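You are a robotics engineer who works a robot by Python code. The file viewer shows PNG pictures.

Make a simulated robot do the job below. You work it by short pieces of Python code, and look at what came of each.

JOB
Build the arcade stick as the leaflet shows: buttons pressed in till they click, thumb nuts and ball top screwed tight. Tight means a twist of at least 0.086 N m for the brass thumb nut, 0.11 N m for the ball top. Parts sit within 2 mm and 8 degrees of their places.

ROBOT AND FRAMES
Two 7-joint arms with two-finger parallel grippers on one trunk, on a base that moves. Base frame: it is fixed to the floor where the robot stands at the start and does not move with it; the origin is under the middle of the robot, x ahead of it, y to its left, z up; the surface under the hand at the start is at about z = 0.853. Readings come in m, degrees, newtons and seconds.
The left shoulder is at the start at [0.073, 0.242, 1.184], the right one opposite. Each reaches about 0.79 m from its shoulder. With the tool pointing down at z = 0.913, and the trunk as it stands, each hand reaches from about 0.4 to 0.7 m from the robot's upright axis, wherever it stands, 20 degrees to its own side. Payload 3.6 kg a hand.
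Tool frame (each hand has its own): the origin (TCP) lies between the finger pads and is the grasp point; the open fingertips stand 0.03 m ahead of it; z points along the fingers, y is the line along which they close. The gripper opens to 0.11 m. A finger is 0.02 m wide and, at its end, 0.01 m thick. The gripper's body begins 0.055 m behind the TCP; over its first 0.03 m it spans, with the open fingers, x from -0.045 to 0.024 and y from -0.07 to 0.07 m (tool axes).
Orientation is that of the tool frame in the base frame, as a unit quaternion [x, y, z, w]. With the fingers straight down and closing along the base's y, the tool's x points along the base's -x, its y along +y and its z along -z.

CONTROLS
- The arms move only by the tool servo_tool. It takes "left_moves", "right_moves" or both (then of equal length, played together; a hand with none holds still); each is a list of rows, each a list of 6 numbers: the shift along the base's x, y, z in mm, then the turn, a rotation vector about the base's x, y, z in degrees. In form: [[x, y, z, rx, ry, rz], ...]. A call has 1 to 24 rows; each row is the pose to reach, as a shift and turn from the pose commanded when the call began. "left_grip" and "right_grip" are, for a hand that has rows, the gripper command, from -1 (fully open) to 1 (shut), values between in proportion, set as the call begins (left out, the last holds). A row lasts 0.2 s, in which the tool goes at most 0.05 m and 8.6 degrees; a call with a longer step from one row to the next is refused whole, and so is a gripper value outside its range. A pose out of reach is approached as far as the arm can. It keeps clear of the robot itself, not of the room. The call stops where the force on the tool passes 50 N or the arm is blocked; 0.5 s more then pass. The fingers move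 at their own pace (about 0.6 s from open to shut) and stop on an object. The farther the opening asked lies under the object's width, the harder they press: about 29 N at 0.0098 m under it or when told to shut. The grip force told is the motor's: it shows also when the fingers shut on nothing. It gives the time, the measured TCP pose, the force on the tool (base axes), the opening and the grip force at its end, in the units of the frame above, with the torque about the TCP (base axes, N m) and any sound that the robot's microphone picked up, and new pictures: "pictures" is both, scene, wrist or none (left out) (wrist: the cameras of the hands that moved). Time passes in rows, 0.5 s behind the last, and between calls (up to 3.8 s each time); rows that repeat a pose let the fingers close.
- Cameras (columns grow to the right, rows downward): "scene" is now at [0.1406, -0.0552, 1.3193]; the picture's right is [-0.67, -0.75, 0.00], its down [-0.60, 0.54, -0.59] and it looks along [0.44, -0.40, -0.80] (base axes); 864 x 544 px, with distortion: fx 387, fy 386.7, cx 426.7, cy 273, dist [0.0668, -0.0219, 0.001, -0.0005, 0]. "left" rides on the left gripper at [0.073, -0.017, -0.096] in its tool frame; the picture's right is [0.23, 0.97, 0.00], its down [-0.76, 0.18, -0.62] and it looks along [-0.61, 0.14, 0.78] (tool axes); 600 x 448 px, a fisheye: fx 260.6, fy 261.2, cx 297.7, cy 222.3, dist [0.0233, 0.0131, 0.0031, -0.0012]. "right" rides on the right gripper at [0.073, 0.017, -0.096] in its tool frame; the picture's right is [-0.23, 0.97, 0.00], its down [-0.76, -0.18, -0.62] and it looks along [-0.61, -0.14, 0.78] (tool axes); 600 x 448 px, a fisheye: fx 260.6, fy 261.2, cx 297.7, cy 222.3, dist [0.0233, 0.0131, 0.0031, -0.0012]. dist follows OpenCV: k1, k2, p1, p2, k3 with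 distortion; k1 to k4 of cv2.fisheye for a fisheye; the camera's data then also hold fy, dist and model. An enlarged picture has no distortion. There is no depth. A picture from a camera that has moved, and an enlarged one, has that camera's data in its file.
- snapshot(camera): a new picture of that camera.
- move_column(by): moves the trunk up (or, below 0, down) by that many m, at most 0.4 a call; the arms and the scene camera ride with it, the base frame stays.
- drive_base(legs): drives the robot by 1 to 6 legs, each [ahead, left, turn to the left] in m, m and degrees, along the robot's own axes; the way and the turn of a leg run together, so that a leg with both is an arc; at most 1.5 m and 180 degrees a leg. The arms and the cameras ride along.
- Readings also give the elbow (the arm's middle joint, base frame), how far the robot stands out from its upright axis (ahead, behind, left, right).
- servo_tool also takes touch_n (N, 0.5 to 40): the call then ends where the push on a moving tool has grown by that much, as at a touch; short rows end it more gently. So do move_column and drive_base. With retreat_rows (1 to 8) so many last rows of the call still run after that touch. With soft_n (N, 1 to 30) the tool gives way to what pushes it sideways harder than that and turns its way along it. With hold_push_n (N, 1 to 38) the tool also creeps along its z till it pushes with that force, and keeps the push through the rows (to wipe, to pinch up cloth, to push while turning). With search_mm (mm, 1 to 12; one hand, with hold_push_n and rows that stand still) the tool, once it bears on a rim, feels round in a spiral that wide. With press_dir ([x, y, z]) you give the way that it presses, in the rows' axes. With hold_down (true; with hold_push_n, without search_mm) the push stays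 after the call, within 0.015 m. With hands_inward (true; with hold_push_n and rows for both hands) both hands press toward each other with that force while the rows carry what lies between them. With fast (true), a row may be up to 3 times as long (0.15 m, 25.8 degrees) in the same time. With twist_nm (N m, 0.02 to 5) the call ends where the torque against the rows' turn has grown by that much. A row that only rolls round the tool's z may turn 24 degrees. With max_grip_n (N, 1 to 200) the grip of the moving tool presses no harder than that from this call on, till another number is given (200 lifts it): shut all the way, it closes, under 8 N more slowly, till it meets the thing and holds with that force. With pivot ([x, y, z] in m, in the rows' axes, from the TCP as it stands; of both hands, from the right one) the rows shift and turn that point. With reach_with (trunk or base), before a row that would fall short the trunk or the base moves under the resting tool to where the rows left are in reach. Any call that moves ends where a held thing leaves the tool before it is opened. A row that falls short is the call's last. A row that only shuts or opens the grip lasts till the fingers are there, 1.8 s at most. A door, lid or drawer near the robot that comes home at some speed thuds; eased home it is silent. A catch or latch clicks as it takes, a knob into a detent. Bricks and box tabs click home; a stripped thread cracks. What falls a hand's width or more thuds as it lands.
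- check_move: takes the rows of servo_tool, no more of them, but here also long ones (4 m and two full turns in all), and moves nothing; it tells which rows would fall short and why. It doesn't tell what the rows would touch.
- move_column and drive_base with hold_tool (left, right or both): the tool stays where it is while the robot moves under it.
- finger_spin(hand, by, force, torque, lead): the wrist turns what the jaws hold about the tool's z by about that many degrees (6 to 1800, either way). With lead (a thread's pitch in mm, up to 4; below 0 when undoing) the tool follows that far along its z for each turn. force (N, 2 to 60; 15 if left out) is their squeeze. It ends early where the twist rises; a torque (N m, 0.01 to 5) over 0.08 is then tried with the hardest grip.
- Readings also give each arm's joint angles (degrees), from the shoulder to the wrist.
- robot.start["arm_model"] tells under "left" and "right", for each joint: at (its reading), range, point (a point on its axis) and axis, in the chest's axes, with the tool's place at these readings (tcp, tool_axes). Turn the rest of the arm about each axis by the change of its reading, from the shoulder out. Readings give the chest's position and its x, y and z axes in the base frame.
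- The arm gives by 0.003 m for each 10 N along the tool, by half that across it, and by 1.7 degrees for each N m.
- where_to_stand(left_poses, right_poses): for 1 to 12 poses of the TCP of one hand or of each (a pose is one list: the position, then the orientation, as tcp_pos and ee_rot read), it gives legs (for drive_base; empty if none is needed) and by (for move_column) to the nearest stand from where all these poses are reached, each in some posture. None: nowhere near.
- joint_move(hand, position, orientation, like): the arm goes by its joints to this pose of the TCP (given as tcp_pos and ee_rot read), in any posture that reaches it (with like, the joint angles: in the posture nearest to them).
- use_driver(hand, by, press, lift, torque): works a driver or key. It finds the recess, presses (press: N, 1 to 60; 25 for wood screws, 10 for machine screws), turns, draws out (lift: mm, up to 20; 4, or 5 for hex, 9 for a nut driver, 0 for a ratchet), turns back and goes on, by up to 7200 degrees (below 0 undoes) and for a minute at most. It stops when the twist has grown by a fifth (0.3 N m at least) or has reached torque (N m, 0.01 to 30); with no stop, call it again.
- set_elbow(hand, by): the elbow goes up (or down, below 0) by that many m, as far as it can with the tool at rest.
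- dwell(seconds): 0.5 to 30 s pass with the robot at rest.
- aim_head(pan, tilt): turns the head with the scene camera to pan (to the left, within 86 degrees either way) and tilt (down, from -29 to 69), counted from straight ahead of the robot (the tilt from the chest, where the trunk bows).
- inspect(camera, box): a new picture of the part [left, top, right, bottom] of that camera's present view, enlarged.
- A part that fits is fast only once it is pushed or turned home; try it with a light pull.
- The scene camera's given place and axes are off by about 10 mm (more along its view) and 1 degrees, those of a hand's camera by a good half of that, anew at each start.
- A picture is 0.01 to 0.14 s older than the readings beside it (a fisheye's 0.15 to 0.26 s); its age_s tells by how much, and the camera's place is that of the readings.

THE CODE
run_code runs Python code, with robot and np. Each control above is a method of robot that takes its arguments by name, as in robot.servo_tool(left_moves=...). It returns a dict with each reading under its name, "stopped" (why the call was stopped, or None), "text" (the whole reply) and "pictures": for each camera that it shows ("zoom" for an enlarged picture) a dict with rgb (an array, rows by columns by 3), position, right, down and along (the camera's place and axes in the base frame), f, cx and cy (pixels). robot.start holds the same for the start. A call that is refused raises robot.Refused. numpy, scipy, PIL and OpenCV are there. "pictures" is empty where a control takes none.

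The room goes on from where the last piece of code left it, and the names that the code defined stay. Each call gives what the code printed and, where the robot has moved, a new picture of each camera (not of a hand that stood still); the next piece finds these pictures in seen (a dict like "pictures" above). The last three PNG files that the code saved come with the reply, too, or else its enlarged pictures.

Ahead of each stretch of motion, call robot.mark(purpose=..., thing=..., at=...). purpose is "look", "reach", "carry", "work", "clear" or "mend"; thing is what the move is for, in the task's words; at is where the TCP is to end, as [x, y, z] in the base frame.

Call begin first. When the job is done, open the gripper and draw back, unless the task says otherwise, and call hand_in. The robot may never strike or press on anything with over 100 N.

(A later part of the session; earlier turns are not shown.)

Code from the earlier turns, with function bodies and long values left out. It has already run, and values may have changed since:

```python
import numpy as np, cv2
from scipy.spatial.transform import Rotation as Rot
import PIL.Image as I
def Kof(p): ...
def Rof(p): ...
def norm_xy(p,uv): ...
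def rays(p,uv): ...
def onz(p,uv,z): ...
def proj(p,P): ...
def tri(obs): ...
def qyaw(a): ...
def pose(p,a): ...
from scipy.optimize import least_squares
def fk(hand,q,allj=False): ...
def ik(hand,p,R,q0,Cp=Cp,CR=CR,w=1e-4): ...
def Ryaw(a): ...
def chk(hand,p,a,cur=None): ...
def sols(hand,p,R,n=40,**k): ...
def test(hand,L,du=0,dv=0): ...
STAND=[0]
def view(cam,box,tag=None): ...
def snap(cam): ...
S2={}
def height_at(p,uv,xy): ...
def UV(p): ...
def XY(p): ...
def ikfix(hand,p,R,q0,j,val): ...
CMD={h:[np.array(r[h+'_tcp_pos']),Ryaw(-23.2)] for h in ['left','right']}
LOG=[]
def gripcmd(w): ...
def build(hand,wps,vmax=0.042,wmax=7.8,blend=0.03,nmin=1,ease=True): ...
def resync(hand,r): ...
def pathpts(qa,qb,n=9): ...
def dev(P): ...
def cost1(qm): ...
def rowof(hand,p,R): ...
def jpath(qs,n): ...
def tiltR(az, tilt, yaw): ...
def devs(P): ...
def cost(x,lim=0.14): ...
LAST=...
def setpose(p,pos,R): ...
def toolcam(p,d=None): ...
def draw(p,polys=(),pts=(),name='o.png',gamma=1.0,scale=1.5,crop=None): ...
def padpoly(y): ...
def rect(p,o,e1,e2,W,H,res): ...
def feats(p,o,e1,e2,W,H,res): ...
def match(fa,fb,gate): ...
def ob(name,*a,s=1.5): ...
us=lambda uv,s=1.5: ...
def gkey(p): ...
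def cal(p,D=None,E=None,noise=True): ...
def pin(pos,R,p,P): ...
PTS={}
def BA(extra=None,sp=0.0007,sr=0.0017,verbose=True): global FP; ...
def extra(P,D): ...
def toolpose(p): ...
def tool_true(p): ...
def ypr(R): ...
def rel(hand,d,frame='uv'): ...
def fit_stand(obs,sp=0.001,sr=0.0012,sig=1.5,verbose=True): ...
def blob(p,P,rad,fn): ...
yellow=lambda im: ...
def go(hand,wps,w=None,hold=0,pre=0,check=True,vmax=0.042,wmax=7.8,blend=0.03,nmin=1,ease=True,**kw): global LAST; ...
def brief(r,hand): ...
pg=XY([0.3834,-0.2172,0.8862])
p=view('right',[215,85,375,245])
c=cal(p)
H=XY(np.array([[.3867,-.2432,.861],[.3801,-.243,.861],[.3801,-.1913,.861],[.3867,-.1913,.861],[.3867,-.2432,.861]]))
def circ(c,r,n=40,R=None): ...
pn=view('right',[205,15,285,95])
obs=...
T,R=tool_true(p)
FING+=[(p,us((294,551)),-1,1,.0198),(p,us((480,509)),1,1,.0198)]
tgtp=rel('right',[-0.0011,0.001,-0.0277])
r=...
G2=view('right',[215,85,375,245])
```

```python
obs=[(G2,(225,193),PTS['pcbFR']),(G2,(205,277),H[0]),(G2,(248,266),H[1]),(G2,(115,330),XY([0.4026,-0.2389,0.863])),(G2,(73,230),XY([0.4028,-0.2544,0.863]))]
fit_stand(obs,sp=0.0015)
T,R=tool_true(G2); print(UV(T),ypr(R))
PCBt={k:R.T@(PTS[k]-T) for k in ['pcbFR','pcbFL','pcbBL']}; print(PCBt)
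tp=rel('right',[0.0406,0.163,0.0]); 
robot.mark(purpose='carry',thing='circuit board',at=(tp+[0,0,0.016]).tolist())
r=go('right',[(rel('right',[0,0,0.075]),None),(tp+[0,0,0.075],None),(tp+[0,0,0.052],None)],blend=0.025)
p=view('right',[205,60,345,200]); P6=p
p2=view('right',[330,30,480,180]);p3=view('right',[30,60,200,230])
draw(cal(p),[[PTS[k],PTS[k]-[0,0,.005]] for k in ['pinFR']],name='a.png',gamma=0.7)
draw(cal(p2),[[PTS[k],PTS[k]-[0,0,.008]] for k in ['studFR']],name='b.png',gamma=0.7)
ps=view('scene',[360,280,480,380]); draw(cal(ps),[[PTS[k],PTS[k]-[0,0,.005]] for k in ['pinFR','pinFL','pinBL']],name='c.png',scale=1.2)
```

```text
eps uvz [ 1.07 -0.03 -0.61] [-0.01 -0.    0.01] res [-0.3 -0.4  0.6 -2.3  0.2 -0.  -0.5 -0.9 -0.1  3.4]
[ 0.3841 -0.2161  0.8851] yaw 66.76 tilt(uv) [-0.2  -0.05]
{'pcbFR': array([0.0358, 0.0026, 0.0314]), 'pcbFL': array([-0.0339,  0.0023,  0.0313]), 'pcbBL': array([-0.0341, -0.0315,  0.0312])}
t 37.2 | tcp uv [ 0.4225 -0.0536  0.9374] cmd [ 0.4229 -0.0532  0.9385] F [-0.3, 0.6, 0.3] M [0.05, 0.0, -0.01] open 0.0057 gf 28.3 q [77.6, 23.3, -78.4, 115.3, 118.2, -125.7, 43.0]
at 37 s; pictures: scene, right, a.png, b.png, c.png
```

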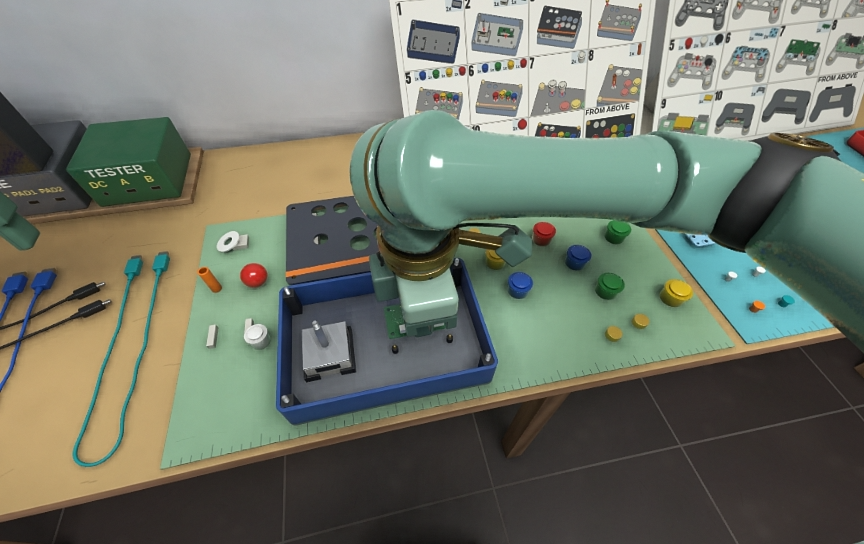

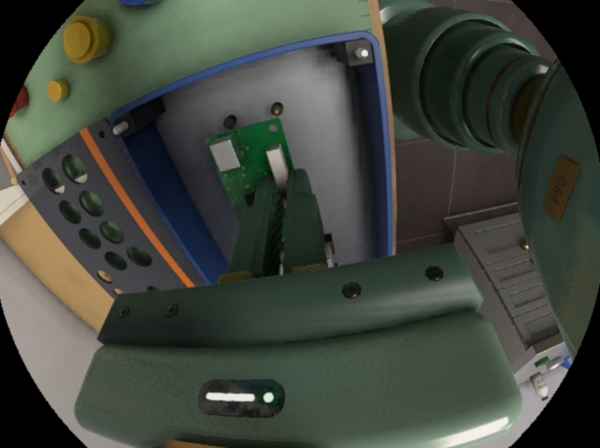

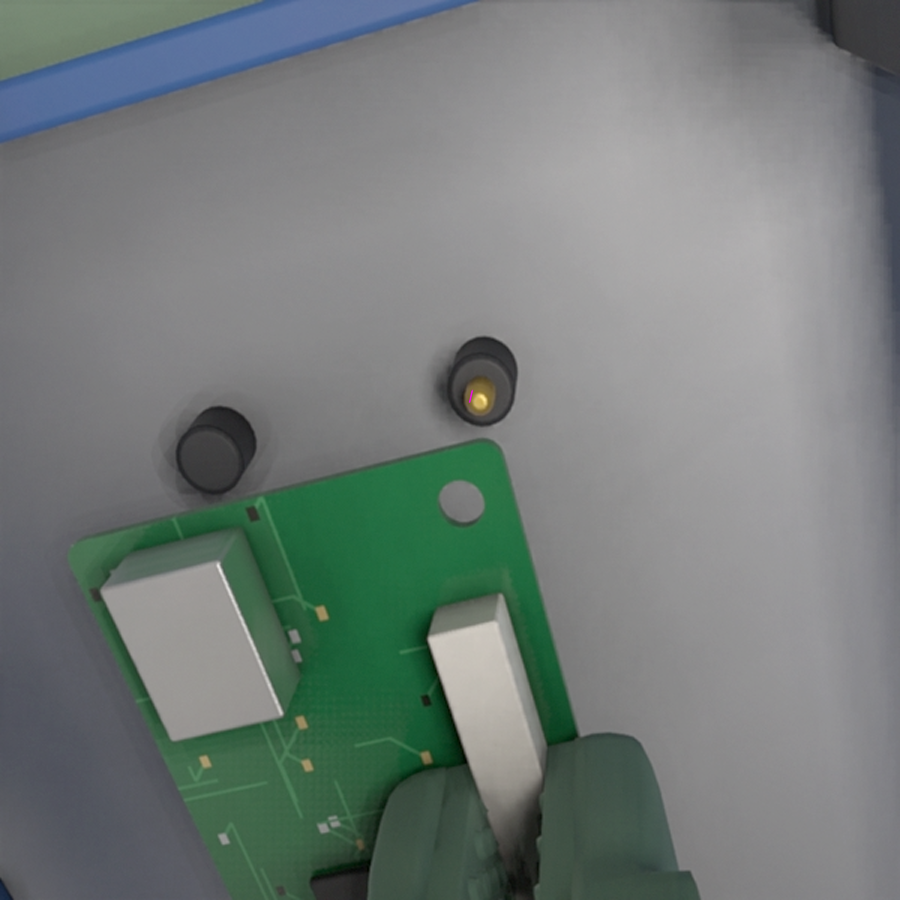

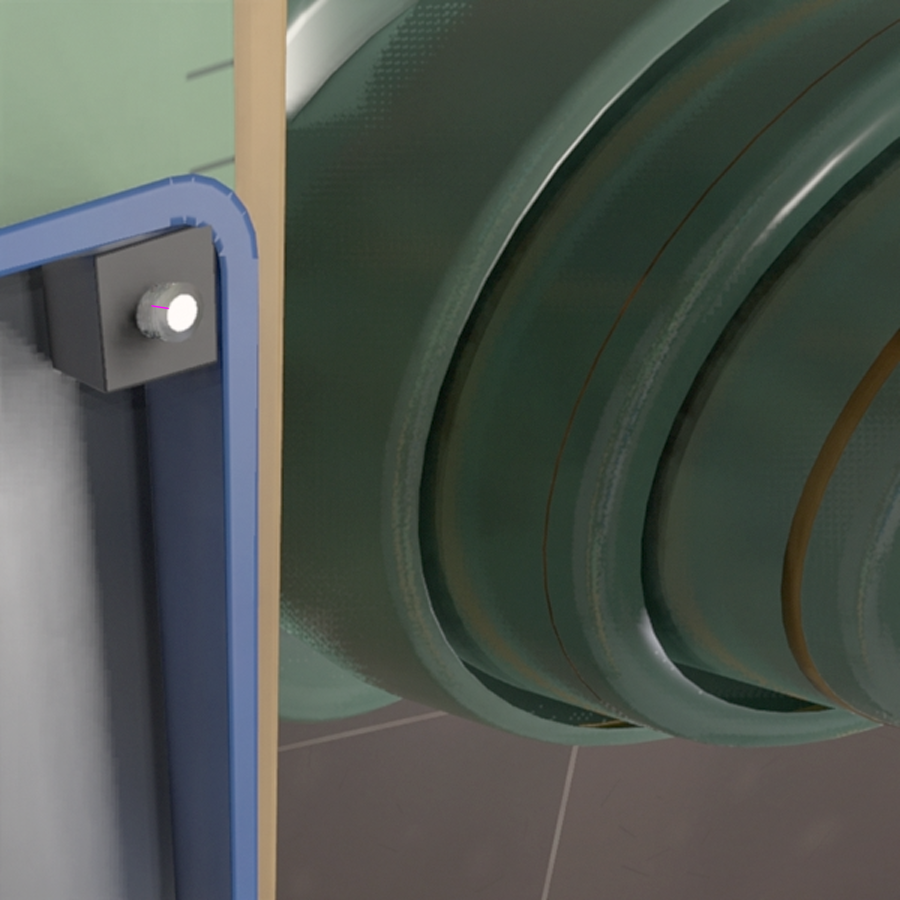

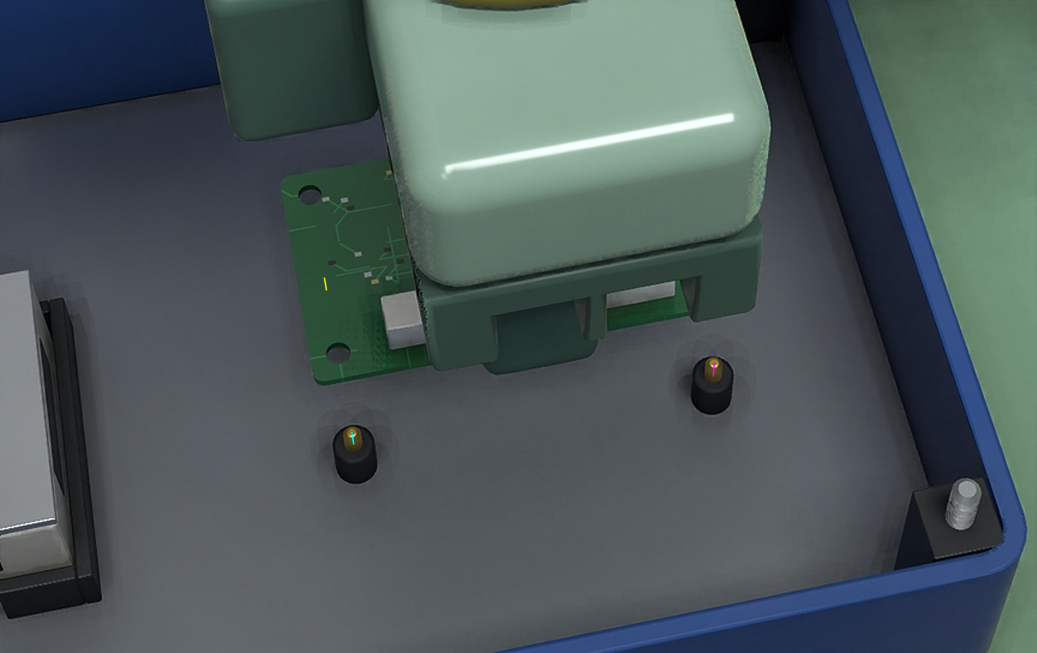

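```python
p3=view('right',[85,90,165,170]); draw(cal(p3),[[PTS[k],PTS[k]-[0,0,.008]] for k in ['studBR']]+[circ(PTS['phFR'],.003)],name='a.png',gamma=0.7,scale=1)
obs=[(P6,us((480,402)),PTS['pinFR']),(p2,us((181,313)),PTS['studFR'])]
fit_stand(obs,sp=0.0015); T,R=tool_true(P6); print(UV(T),ypr(R))
print('hole in tool now',onz(toolcam(P6),us((462,502)),0.0314))
for a,b in [('pcbFR','pinFR'),('pcbFL','pinFL'),('pcbBL','pinBL')]: print(a,UV(T+R@PCBt[a]),np.round(UV(PTS[b]-T-R@PCBt[a])*1000,2))
fit_stand([(ps,us((352,432),1.2),PTS['pinFL']),(ps,us((714,364),1.2),PTS['pinFR']),(ps,us((967,488),1.2),PTS['studFR'])])
zz=(T+R@PCBt['pcbFL'])[2]
print(UV(onz(cal(ps),[us((338,353),1.2),us((310,195),1.2)],zz)),UV(PTS['pinFL']),UV(PTS['pinBL']))
```

```text
eps uvz [ 1.21 -0.6   0.28] [ 0.01 -0.01  0.02] res [ 0.6  1.2 -0.8 -1.1]
[ 0.4241 -0.0539  0.9385] yaw 66.70 tilt(uv) [-0.07 -0.12]
hole in tool now [0.0356 0.0027 0.0314]
pcbFR [ 0.4216 -0.0898  0.9071] [  0.28   0.67 -34.1 ]
pcbFL [ 0.4217 -0.02    0.9071] [  0.47   0.94 -34.1 ]
pcbBL [ 0.4555 -0.0198  0.9072] [  0.52   0.77 -34.2 ]
eps uvz [-0.26  0.05  0.21] [ 0.   -0.01 -0.01] res [-0.4 -0.5 -0.1 -0.9  0.5  1.2]
[[ 0.4206 -0.0189  0.9071]
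 [ 0.4539 -0.0189  0.9071]] [ 0.4222 -0.0191  0.873 ] [ 0.4561 -0.019   0.873 ]
at 37 s; pictures: a.png
```

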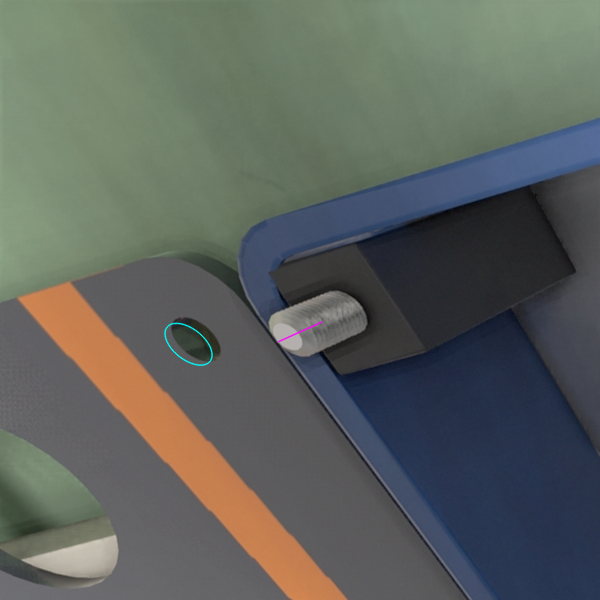

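```python
ob('pinFR',P6,us((480,402)));ob('studFR',p2,us((181,313)));ob('studBR',p3,(286,336));ob('phFR',p3,(196,340))
ob('pinFL',ps,us((352,432),1.2));ob('pinFR',ps,us((714,364),1.2));ob('studFR',ps,us((967,488),1.2))
BA(extra,sp=0.0012)
T,R=tool_true(P6); print(UV(T),ypr(R))
E_=[]
for a,b in [('pcbFR','pinFR'),('pcbFL','pinFL'),('pcbBL','pinBL')]: E_.append(UV(PTS[b]-T-R@PCBt[a]));print(a,UV(T+R@PCBt[a]),np.round(E_[-1]*1000,2))
zz=(T+R@PCBt['pcbFL'])[2]
print(UV(onz(cal(ps),[us((338,353),1.2),us((310,195),1.2)],zz)),UV(PTS['pinFL']),UV(PTS['pinBL']))
e=np.mean(E_,0)
r=go('right',[(rel('right',[e[0]+0.0003,e[1]-0.0002,e[2]+0.0016+0.0035]),None)],vmax=0.015)
P7=view('right',[225,85,325,185]);p2=view('right',[330,20,420,110]);p3=view('right',[55,90,155,190])
draw(cal(P7),[[PTS[k],PTS[k]-[0,0,.005]] for k in ['pinFR']],name='a.png',gamma=0.7)
ps=view('scene',[365,295,470,365]); draw(cal(ps),[[PTS[k],PTS[k]-[0,0,.005]] for k in ['pinFR','pinFL','pinBL']],name='c.png',scale=1.2)
im=np.hstack([p2['rgb'],p3['rgb']]);I.fromarray(im).save('b.png')
```

```text
rms px 0.42022520010320435 fing [ 0.3  1.3  0.1 -1.6  0.  -1.1  0.3  1.8  0.2 -0.1 -0.3  0.3  0.1  0.4  0.4 -0.  -0.  -0.2 -0.2 -0.4 -0.4 -0.1 -0.4  0. ] FP [0.0009 0.0095]
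scene [-1.51  0.46 13.79] [-0.01 -0.24  0.24] +- [1.61 1.54 1.43] [0.15 0.15 0.1 ]
left [ 1.26 -2.1  -5.2 ] [ 0.45  0.27 -0.24] +- [0.44 0.52 1.3 ] [0.16 0.13 0.12]
right [ 6.58 -1.27 -5.92] [-0.72  0.06  0.62] +- [0.52 0.44 0.71] [0.16 0.18 0.1 ]
   left [ 0.2634 -0.1699  1.2226] [-0.96  0.28  0.06] [ 0.02  0.01 -0.04]
   left [0.507  0.0901 1.1764] [-0.34  0.36 -0.46] [-0.01  0.02  0.06]
   right [ 0.3201 -0.6491  1.1347] [0.84 0.22 0.62] [ 0.05 -0.01 -0.17]
   right [ 0.3223 -0.2777  1.0344] [ 0.66 -0.64  0.15] [-0.02 -0.03  0.07]
   right [ 0.3727 -0.6541  1.006 ] [-0.09  0.05 -0.03] [-0.  0. -0.]
   right [ 0.3776 -0.1773  1.0592] [-0.19 -0.16 -0.11] [-0.01  0.    0.02]
   right [ 0.3882 -0.6884  1.0202] [-0.02 -0.07 -0.07] [-0. -0.  0.]
   scene [ 0.1406 -0.0552  1.3193] [-0.1   0.11  0.54] [-0.03 -0.   -0.  ]
   scene [ 0.1721 -0.0928  1.32  ] [0.06 0.07 0.21] [ 0.02 -0.02 -0.03]
   scene [ 0.1724 -0.0927  1.3193] [ 0.29 -0.48 -0.64] [0.01 0.02 0.01]
   scene [ 0.1724 -0.0927  1.3196] [-0.14  0.15  0.09] [ 0.   -0.02 -0.02]
   scene [ 0.1725 -0.0925  1.3199] [-0.04 -0.01 -0.06] [-0.01 -0.01  0.02]
   scene [ 0.1727 -0.0927  1.3195] [ 0.06  0.11 -0.31] [-0.    0.02  0.03]
bad []
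[ 0.4238 -0.0536  0.9384] yaw 66.74 tilt(uv) [-0.04 -0.14]
pcbFR [ 0.4213 -0.0895  0.907 ] [  0.38   0.44 -34.19]
pcbFL [ 0.4213 -0.0198  0.9069] [  0.65   0.7  -34.17]
pcbBL [ 0.4552 -0.0195  0.9071] [  0.76   0.52 -34.28]
[[ 0.4203 -0.0188  0.9069]
 [ 0.4537 -0.0188  0.9069]] [ 0.422  -0.0191  0.8728] [ 0.4559 -0.019   0.8728]
t 38.5 | tcp uv [ 0.4242 -0.0537  0.9091] cmd [ 0.4238 -0.0528  0.9094] F [0.1, 0.1, -1.1] M [-0.02, -0.03, -0.01] open 0.0057 gf 29.2 q [72.2, 23.1, -77.7, 113.9, 112.6, -125.5, 40.5]
at 38 s; pictures: scene, right, a.png, c.png, b.png
```

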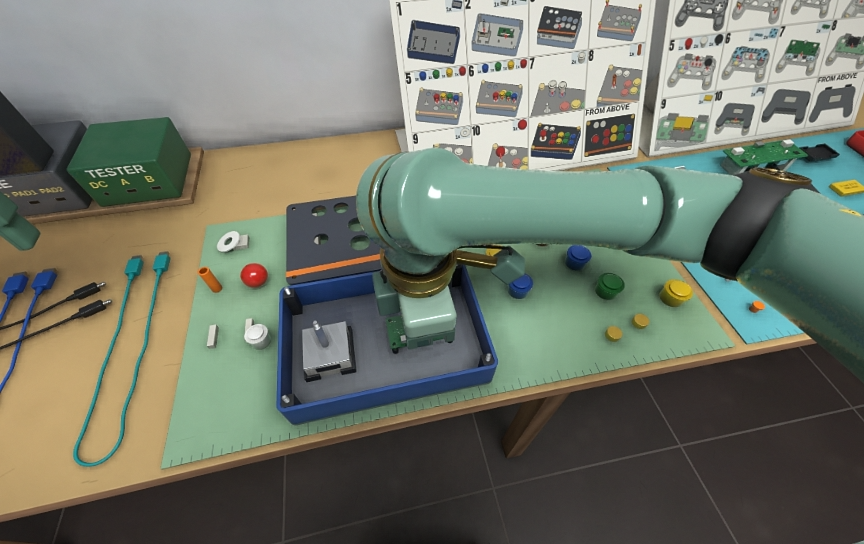

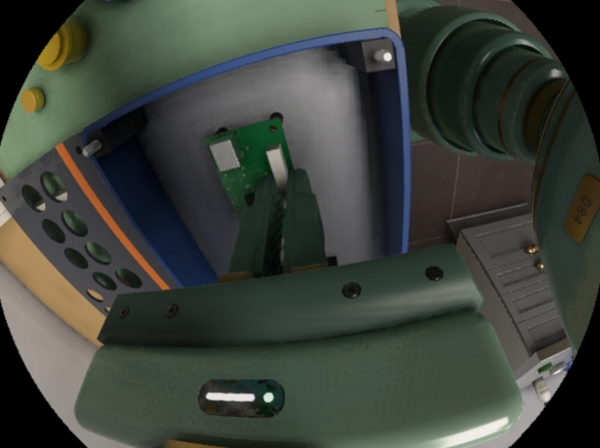

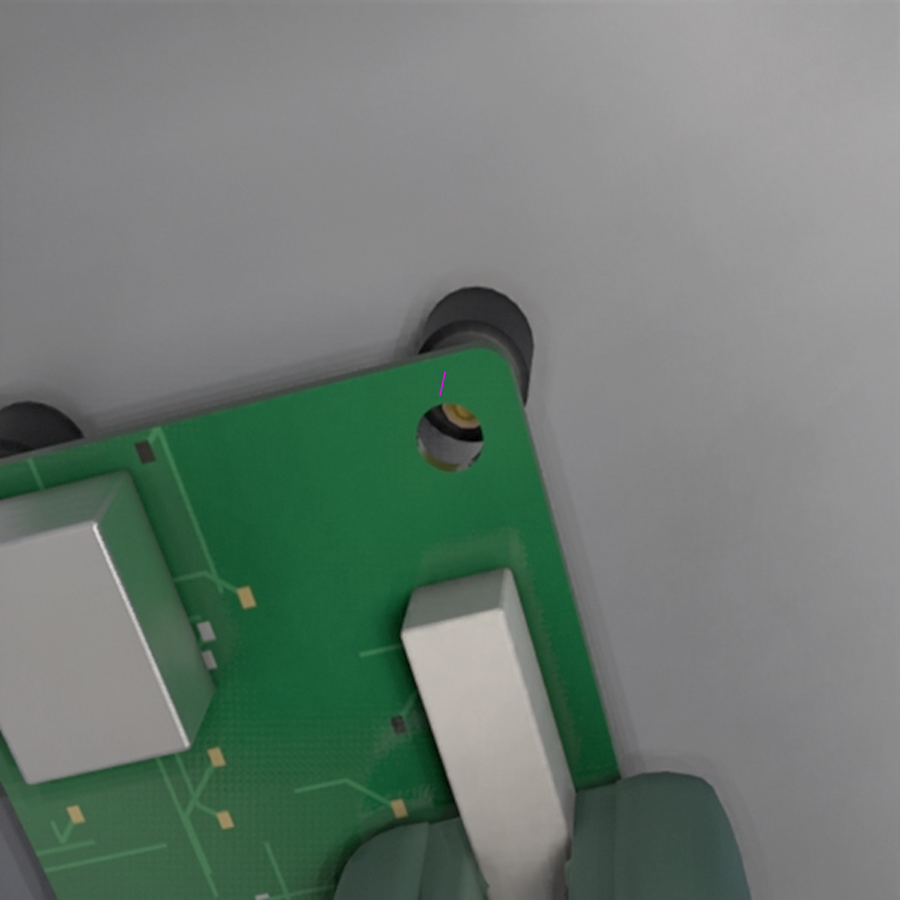

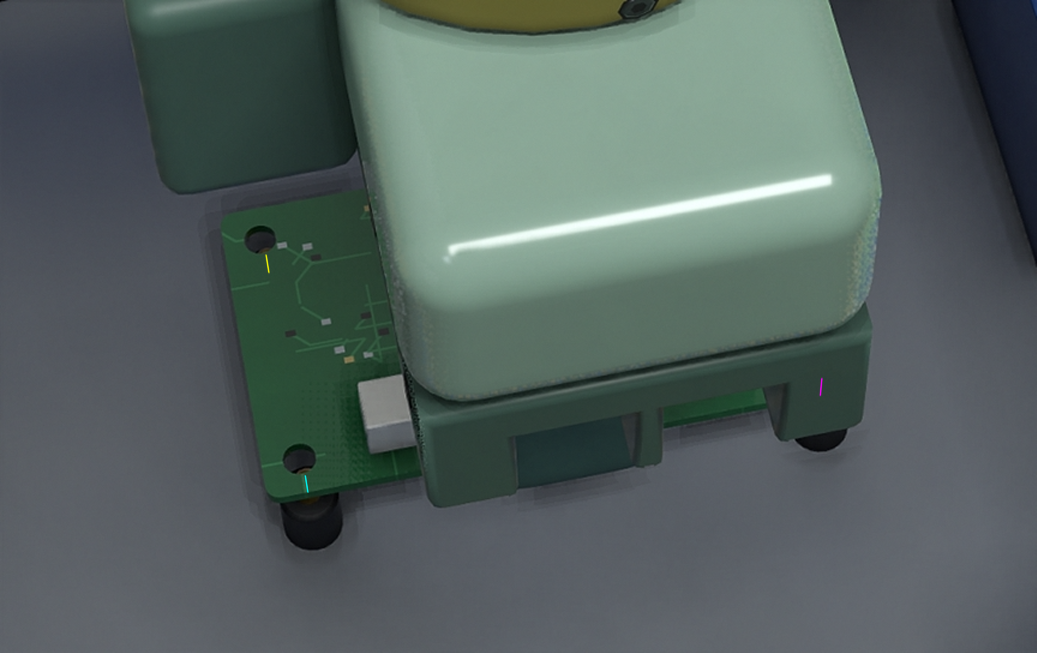

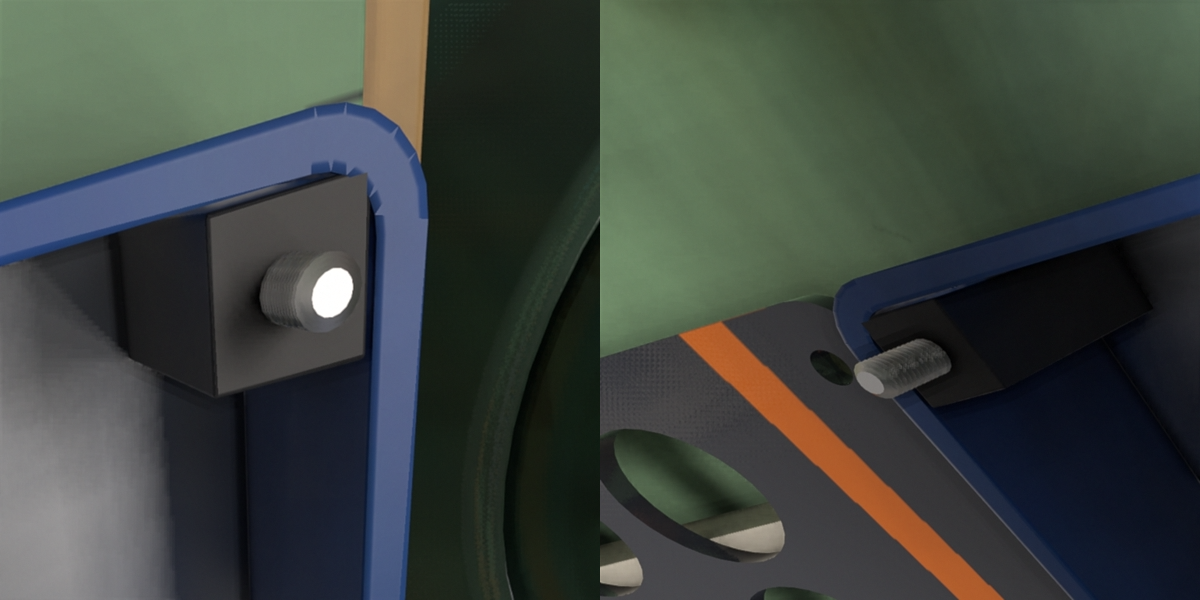

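```python
obs=[(P7,us((461,409)),PTS['pinFR']),(p2,(333,292),PTS['studFR']),(p3,(271,383),PTS['studBR']),(p3,(232,367),PTS['phFR'])]
fit_stand(obs,sp=0.0015); T,R=tool_true(P7); print(UV(T),ypr(R))
E_=[]
for a,b in [('pcbFR','pinFR'),('pcbFL','pinFL'),('pcbBL','pinBL')]: E_.append(UV(PTS[b]-T-R@PCBt[a]));print(a,UV(T+R@PCBt[a]),np.round(E_[-1]*1000,2))
zz=(T+R@PCBt['pcbFL'])[2]
print('hole FR seen',UV(onz(cal(P7),us((450,437)),zz)))
fit_stand([(ps,us((306,474),1.2),PTS['pinFL']),(ps,us((266,255),1.2),PTS['pinBL'])])
print(UV(onz(cal(ps),[us((299,459),1.2),us((260,240),1.2)],zz)))
```

```text
eps uvz [ 1.67 -1.2  -0.41] [-0.01 -0.04  0.08] res [ 5.5 -0.8 -3.  -0.5 -1.2 -0.1 -1.4  2.7]
[ 0.4251 -0.0535  0.9089] yaw 66.73 tilt(uv) [-0.15 -0.13]
pcbFR [ 0.4225 -0.0893  0.8775] [-0.84  0.25 -4.72]
pcbFL [ 0.4225 -0.0196  0.8775] [-0.59  0.51 -4.71]
pcbBL [ 0.4564 -0.0193  0.8775] [-0.48  0.34 -4.76]
hole FR seen [ 0.4227 -0.089   0.8775]
eps uvz [-0.06  0.09  0.08] [ 0. -0. -0.] res [-0.3  0.7  0.3 -0.7]
[[ 0.422  -0.0186  0.8775]
 [ 0.4555 -0.0184  0.8775]]
at 38 s; pictures: none, as the robot has not moved
```

```python
r=go('right',[(rel('right',[-0.0003,0,-0.001]),None),(rel('right',[-0.0003,0,-0.013]),None)],vmax=0.002,blend=0.0005,touch_n=5)
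P8=view('right',[205,85,325,205]);ps=view('scene',[365,295,470,365])
```

```text
t 40.5 | tcp uv [ 0.4238 -0.0533  0.9007] cmd [ 0.4235 -0.0528  0.9007] F [0.5, 0.5, -0.6] M [0.02, 0.01, 0.02] open 0.0057 gf 29.5 q [71.2, 23.1, -77.9, 113.5, 110.9, -124.9, 39.7]
     ["stopped in row 8 (right hand): the force on the tool changed by as much as was asked; the commanded pose now lies on the row's line, as far along as the tool got"]
at 40 s; pictures: scene, right, 287_zoom.png, 288_zoom.png
```

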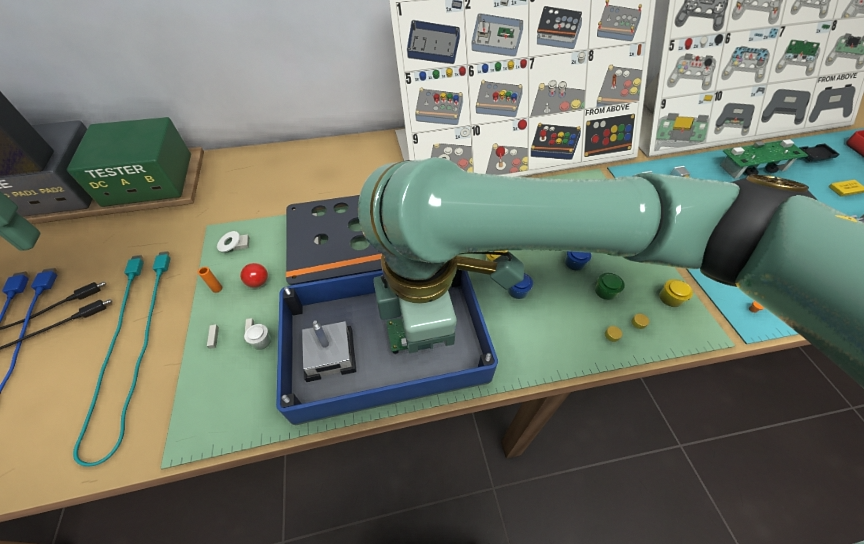

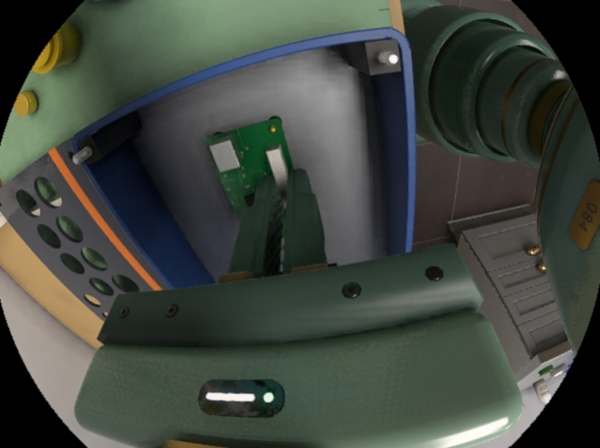

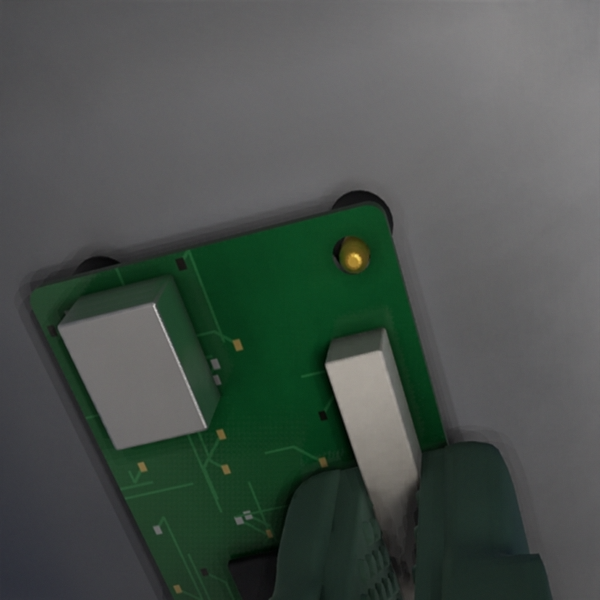

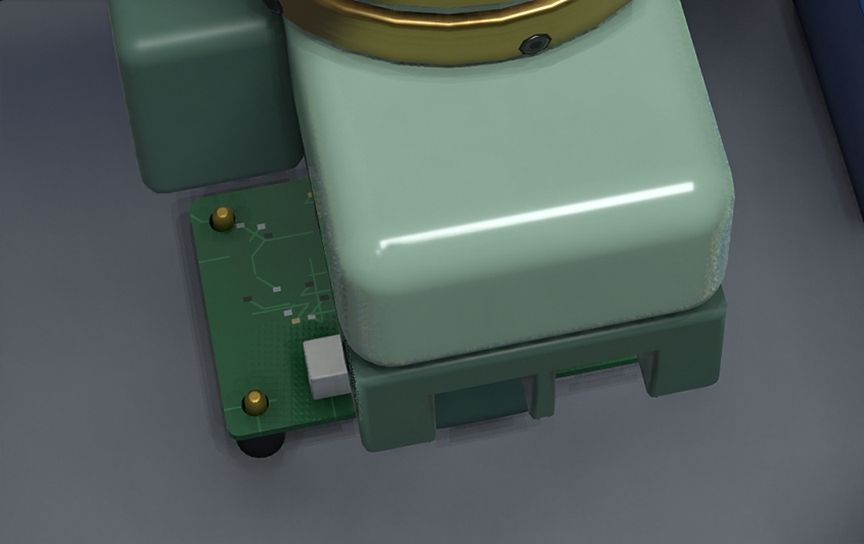

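```python
from scipy.ndimage import map_coordinates, gaussian_filter
def smooth(p,s=1.0):
    k='_sm%.1f'%s
    if k not in p: p[k]=gaussian_filter((p['rgb']/255.)**0.7*255,(s,s,0))
    return p[k]
def edges(c,P,rng_px,s=1.0,thr=1.0,closed=False,sign=None):
    """for a 3-D polyline P: nearest strong colour edge along the picture normals"""
    uv=proj(c,P); t=np.gradient(uv,axis=0); t/=np.linalg.norm(t,axis=1)[:,None]; n=np.c_[t[:,1],-t[:,0]]
    ds=np.arange(-rng_px-1,rng_px+1.01,0.5); im=smooth(c,s); h,w=im.shape[:2]
    prof=0
    for o in (-2,0,2):
        q=uv[:,None]+n[:,None]*ds[None,:,None]+t[:,None]*o
        prof=prof+np.stack([map_coordinates(im[...,k],[q[...,1],q[...,0]],order=1,mode='nearest') for k in range(3)],-1)/3
    g=np.linalg.norm(np.gradient(prof,axis=1),axis=2)*2; g[:,:2]=0;g[:,-2:]=0
    i=g.argmax(1); a=np.arange(len(uv)); gm,g0,gp=g[a,i-1],g[a,i],g[a,i+1]
    d=ds[i]+0.5*np.clip(0.5*(gm-gp)/np.minimum(gm-2*g0+gp,-1e-9),-1,1)
    ok=(g0>thr)&(i>2)&(i<len(ds)-3)&(uv[:,0]>rng_px+3)&(uv[:,0]<w-rng_px-3)&(uv[:,1]>rng_px+3)&(uv[:,1]<h-rng_px-3)
    return uv+n*d[:,None],n,ok,g0
def arc(c,r,a0=0,a1=360,n=72):
    t=np.radians(np.linspace(a0,a1,n,endpoint=False)); return np.array(c)+np.c_[r*np.cos(t),r*np.sin(t),0*t]
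def fitcircle(c,cen,r,fix_r=False,rngs=(6,3,2),a0=0,a1=360,thr=1.0,mask=None):
    cen=np.array(cen,float)
    for rg in rngs:
        P=arc(cen,r,a0,a1); e,n,ok,g=edges(c,P,rg,thr=thr)
        if mask is not None: ok&=mask(P)
        if ok.sum()<8: return cen,r,9,e[ok]
        Q=onz(c,e[ok],cen[2])
        f=lambda x:(np.hypot(Q[:,0]-x[0],Q[:,1]-x[1])-(r if fix_r else x[2]))*1000
        o=least_squares(f,[cen[0],cen[1],r],loss='cauchy',f_scale=0.12,x_scale=1e-3); cen[:2]=o.x[:2]; r=r if fix_r else o.x[2]
    return cen,r,np.median(np.abs(o.fun)),e[ok]
zp=PTS['phFR'][2]; print('panel top',zp)
HL={}
for pic,L in [(S2['panelL'],dict(w1=(352,151),w2=(458,136),stick=(361,290),rB=(539,217),rF=(552,307),yB=(649,174),yF=(666,260),gB=(761,157),gF=(782,242),FL=(229,478),BL=(227,141))),
              (S2['panelR'],dict(bB=(514,195),bF=(542,289),gB=(389,200),gF=(411,293),yB=(265,218),yF=(284,313),rB=(145,266),rF=(159,365),w2=(55,177),FR=(637,416),BR=(530,77)))]:
    c=cal(pic); polys=[]
    for k,uv in L.items():
        r0={'w1':.012,'w2':.012,'stick':.011}.get(k,0.003 if k.isupper() else .015)
        cen,rr,er,e=fitcircle(c,onz(c,uv,zp),r0,rngs=(3,2,2)); HL.setdefault(k,[]).append(cen); print(k,UV(cen),round(rr*2000,2),round(er,2)); polys.append(circ(cen,rr))
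    draw(c,polys,name='a.png' if pic is S2['panelL'] else 'b.png',scale=1.3)
c=cal(S2['panelL']);print('outline',UV(onz(c,[(191,300),(500,78),(400,482)],zp)));c=cal(S2['panelR']);print(UV(onz(c,[(620,240),(300,87),(400,490)],zp)))
```

```text
panel top 0.8759476528068381
w1 [0.6773 0.061  0.8759] 23.99 0.03
w2 [0.6773 0.0271 0.8759] 24.02 0.02
stick [0.6165 0.061  0.8759] 21.83 0.02
rB [0.6354 0.005  0.8759] 29.99 0.02
rF [0.5975 0.0049 0.8759] 30.0 0.02
yB [ 0.6474 -0.0309  0.8759] 29.97 0.02
yF [ 0.6095 -0.031   0.8759] 29.99 0.02
gB [ 0.6474 -0.0669  0.8759] 29.96 0.02
gF [ 0.6095 -0.067   0.8759] 30.0 0.02
FL [0.5526 0.0999 0.8759] 6.19 0.03
BL [0.6904 0.1001 0.8759] 6.02 0.02
bB [ 0.6414 -0.1029  0.8759] 30.0 0.03
bF [ 0.6035 -0.1029  0.8759] 30.01 0.02
gB [ 0.6474 -0.0669  0.8759] 29.98 0.02
gF [ 0.6095 -0.067   0.8759] 29.99 0.02
yB [ 0.6474 -0.031   0.8759] 29.98 0.02
yF [ 0.6094 -0.031   0.8759] 30.0 0.02
rB [0.6354 0.005  0.8759] 30.0 0.02
rF [0.5975 0.0049 0.8759] 30.01 0.02
w2 [0.6773 0.027  0.8759] 24.02 0.02
FR [ 0.5526 -0.1181  0.8759] 6.12 0.03
BR [ 0.6903 -0.1178  0.8759] 6.06 0.02
outline [[0.6228 0.1108 0.8759]
 [0.7016 0.0113 0.8759]
 [0.5412 0.053  0.8759]]
[[ 0.6171 -0.1287  0.8759]
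 [ 0.7005 -0.0488  0.8759]
 [ 0.541  -0.0521  0.8759]]
at 40 s; pictures: a.png, b.png
```

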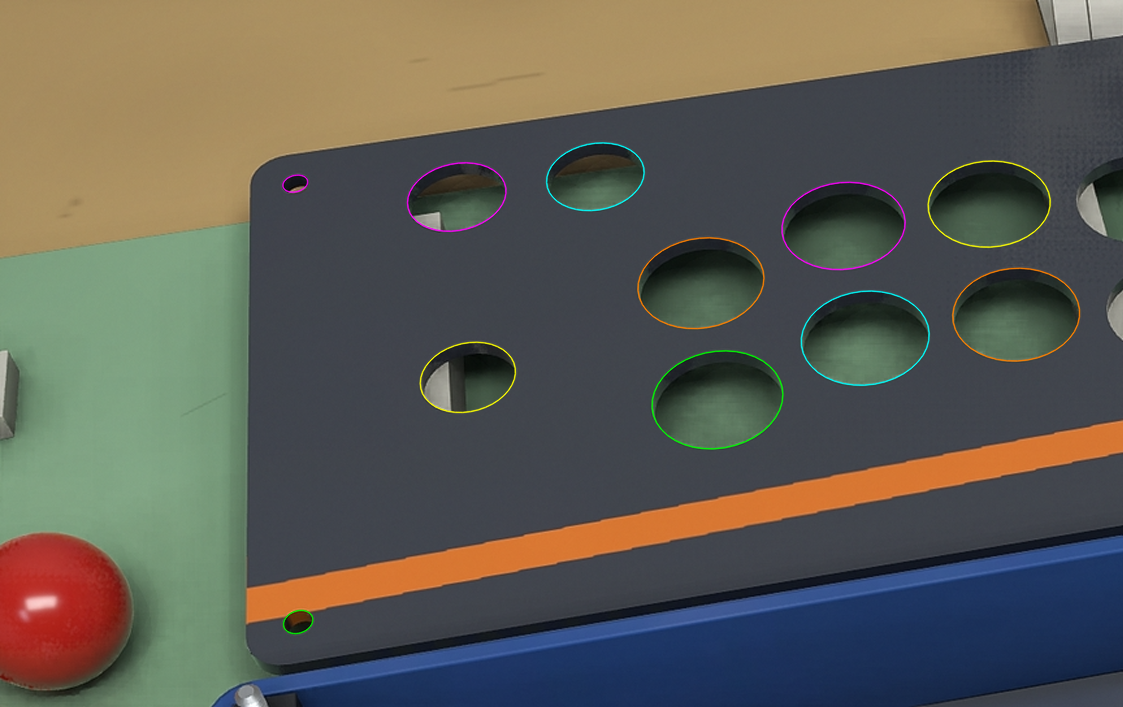

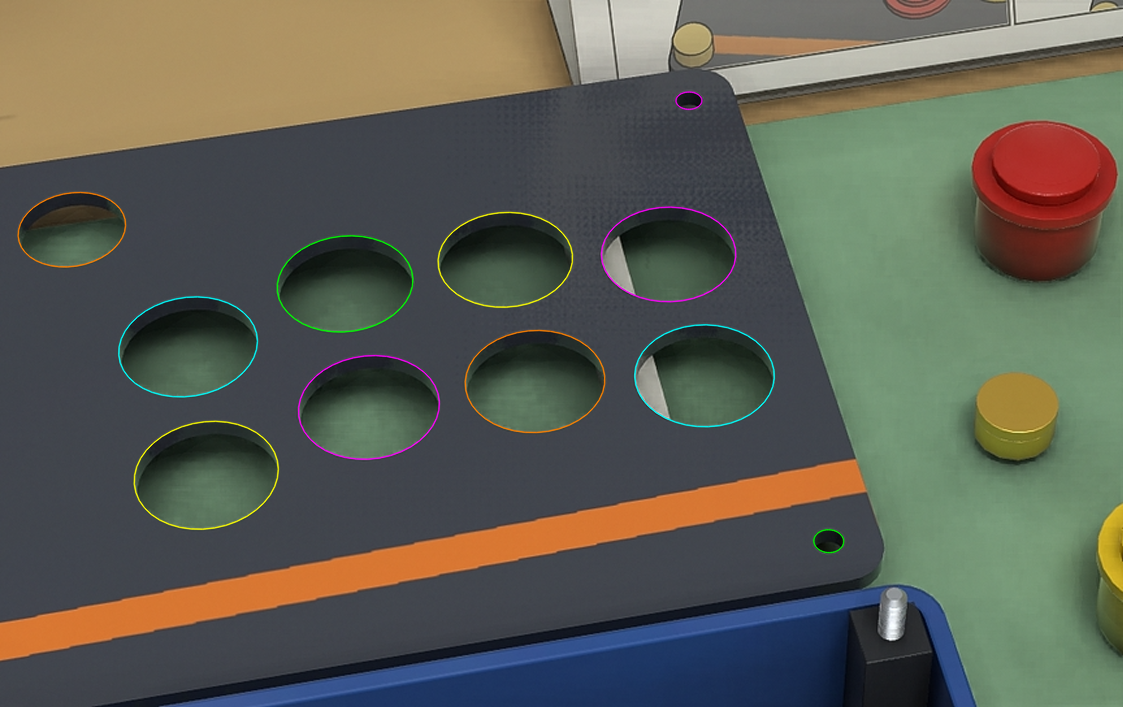

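```python
PM={k:np.array(v)*1e-3 for k,v in dict(w1=(56,70),w2=(56,36),stick=(-5,70),rB=(14,14),rF=(-24,14),yB=(26,-22),yF=(-12,-22),gB=(26,-58),gF=(-12,-58),bB=(20,-94),bF=(-18,-94),FL=(-69,109),FR=(-69,-109),BL=(69,109),BR=(69,-109)).items()}
PR={k:{'w1':.012,'w2':.012,'stick':.011}.get(k,0.003 if k.isupper() else .015) for k in PM}
ks=[k for k in PM if not k.isupper()]
Aa=np.array([PM[k] for k in ks]);Bb=np.array([np.mean(HL[k],0)[:2] for k in ks])
def rigid2(Aa,Bb):
    a=Aa-Aa.mean(0);b=Bb-Bb.mean(0); th=np.arctan2((a[:,0]*b[:,1]-a[:,1]*b[:,0]).sum(),(a*b).sum()); R=np.array([[np.cos(th),-np.sin(th)],[np.sin(th),np.cos(th)]]); t=Bb.mean(0)-R@Aa.mean(0); return t,np.degrees(th),np.abs(Aa@R.T+t-Bb).max()
t,th,er=rigid2(Aa,Bb);print(UV(np.r_[t,0]),th,er)
PAN0=(np.r_[t,zp],Rot.from_euler('z',th,degrees=True).as_matrix())
gc_=PAN0[0]+PAN0[1]@np.r_[(PM['rF']+PM['yB'])/2,0]; gy=th+54.25
gp=gc_+[0,0,0.030-0.011]; print(UV(gp),gy)
robot.mark(purpose='clear',thing='circuit board',at=rel('right',[0,0,0.016]).tolist())
r=go('right',[(rel('right',[0,0,0.016]),None)],w=0.014,pre=1,ease=False)
robot.mark(purpose='reach',thing='panel',at=gp.tolist())
p0=CMD['right'][0]
r=go('right',[(np.r_[p0[:2],0.958],None),(np.r_[gp[:2],0.958],gy),(np.r_[gp[:2],0.921],gy)],w=0.0516,blend=0.025)
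P9=view('right',[170,40,400,270]); c=cal(P9)
def panel_circles(pose,keys=None): return [circ(pose[0]+pose[1]@np.r_[PM[k],0],PR[k],R=pose[1]) for k in (keys or PM)]
draw(c,panel_circles(PAN0),name='a.png',gamma=0.7)
ps=view('scene',[290,280,490,400])
```

```text
[ 0.6214 -0.009   0.    ] -23.472380160934566 0.00012018233660426869
[ 0.6224 -0.013   0.8949] 30.777619839065434
t 41.6 | tcp uv [ 0.4232 -0.054   0.9173] cmd [ 0.4235 -0.0528  0.9167] F [0.6, -0.3, 0.2] M [0.0, -0.01, -0.01] open 0.014 gf 0.0 q [73.9, 23.3, -78.2, 114.6, 113.8, -125.2, 41.2]
t 43.9 | tcp uv [ 0.6232 -0.013   0.9232] cmd [ 0.6224 -0.013   0.921 ] F [0.0, 0.1, 0.1] M [-0.01, 0.01, 0.01] open 0.0518 gf 0.0 q [82.6, -0.1, -72.0, 51.2, 104.3, -114.5, 32.2]
at 44 s; pictures: scene, right, a.png
```

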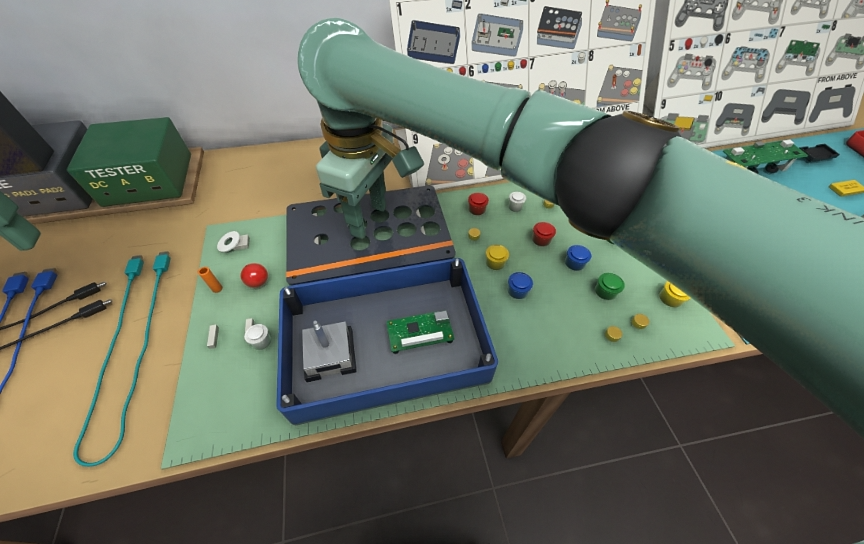

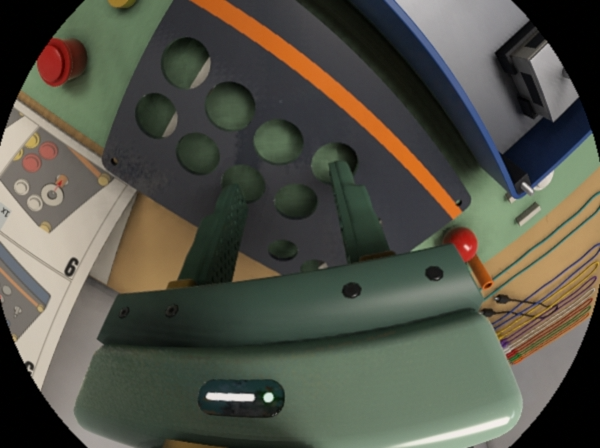

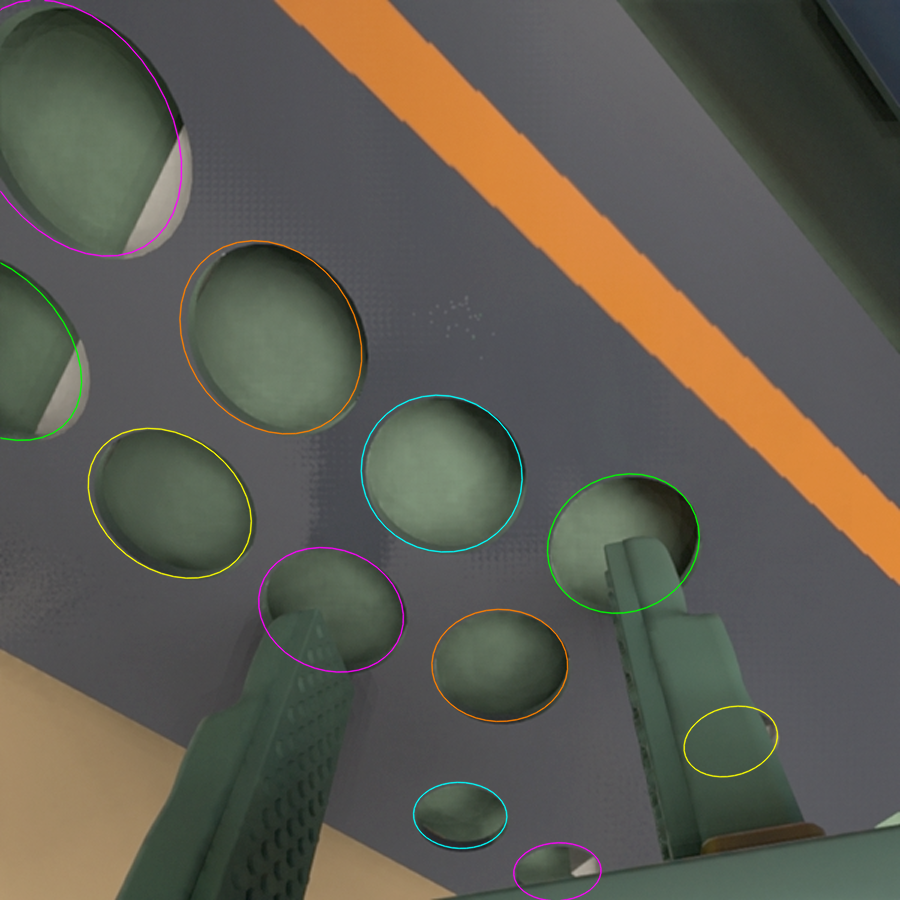

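```python
def handmask(p,w,extra=()):
    tc=toolcam(p); m=np.ones(p['rgb'].shape[:2],np.uint8)
    def hull(P):
        P=np.array(P); c=(P-tc['position'])@Rof(tc); P=P[c[:,2]>0.01]
        cv2.fillConvexPoly(m,cv2.convexHull(np.clip(proj(tc,P),-5000,5000).astype(np.int32)),0)
    for s_ in (-1,1):
        hull([(x,s_*y,z) for x in (-.0108,.0108) for y,z in [(w/2-.0007,.0308),(w/2+.011,.0308),(w/2+.012,0.008),(w/2-.0007,0.008)]])
        hull([(x,s_*y,z) for x in (-.0108,.0108) for y,z in [(w/2-.0007,.012),(w/2+.016,.012),(w/2+.02,-.056),(w/2-.0007,-.056)]])
    hull([(x,y,z) for x in (-.045,.0175) for y in (-.072,.072) for z in (-.054,-.085)])
    for P in extra: hull(P)
    return m
def fit_rigid(items,pose,dof=(0,1,2,3,4,5),rngs=(10,5,3,2),prior=None,thr=1.5,verbose=True,fs=0.6):
    """items: list of (posed picture, mask, list of model polylines); pose=(t,R)"""
    t,R=np.array(pose[0],float),np.array(pose[1]); t00,R00=t.copy(),R.copy(); dof=list(dof)
    for rg in rngs:
        D=[]
        for c,m,curves in items:
            pos,Rc=c['position'],Rof(c)
            for C in curves:
                P=C@R.T+t
                if (((P-pos)@Rc)[:,2]<0.02).any(): continue
                e,n,ok,g=edges(c,P,rg,thr=thr)
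                if m is not None:
                    uv=np.round(proj(c,P)).astype(int); uv=np.clip(uv,0,[m.shape[1]-1,m.shape[0]-1]); ok&=m[uv[:,1],uv[:,0]]>0
                if ok.any(): D.append((c,pos,Rc,C[ok],e[ok],n[ok]))
        def app(x):
            d=np.zeros(6);d[dof]=x; return t+d[:3],Rot.from_rotvec(d[3:]).as_matrix()@R
        def f(x):
            t2,R2=app(x); r_=np.concatenate([((pin(pos,Rc,c,C@R2.T+t2)-e)*n).sum(1) for c,pos,Rc,C,e,n in D])
            s_=max(fs,rg/5); r_=np.sign(r_)*s_*np.sqrt(np.log1p((r_/s_)**2))
            if prior is not None: r_=np.r_[r_,np.r_[t2-t00,Rot.from_matrix(R2@R00.T).as_rotvec()]/prior]
            return r_
        o=least_squares(f,np.zeros(len(dof)),x_scale=1e-3); t,R=app(o.x)
    if verbose: print('  fit n',len(o.fun),'med px %.2f'%np.median(np.abs(o.fun)))
    return t,R
def pcurves(keys=None): return [arc(np.r_[PM[k],0],PR[k],n=60 if PR[k]>.005 else 24) for k in (keys or PM)]
def in_tool(pose,T,R): return R.T@(pose[0]-T),R.T@pose[1]
T,R=tool_true(P9)
Pb=view('right',[125,25,275,175])
it=[(toolcam(q),handmask(q,0.0518),pcurves()) for q in (P9,Pb)]
pt=fit_rigid(it,in_tool(PAN0,T,R))
Rt=PAN0[1]@pt[1].T; Tt=PAN0[0]-Rt@pt[0]; print('tool from panel',UV(Tt),ypr(Rt),' given',UV(T),ypr(R),'cmd',UV(CMD['right'][0]))
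q=dict(toolcam(P9)); q['rgb']=(P9['rgb']*(0.5+0.5*it[0][1][...,None])).astype(np.uint8)
draw(q,panel_circles(pt),name='a.png',gamma=0.7)
```

```text
fit n 745 med px 0.13
tool from panel [ 0.6225 -0.0137  0.9227] yaw 30.84 tilt(uv) [-0.62 -0.49]  given [ 0.6223 -0.0131  0.9222] yaw 30.58 tilt(uv) [-0.08 -0.05] cmd [ 0.6224 -0.013   0.921 ]
at 44 s; pictures: a.png
```

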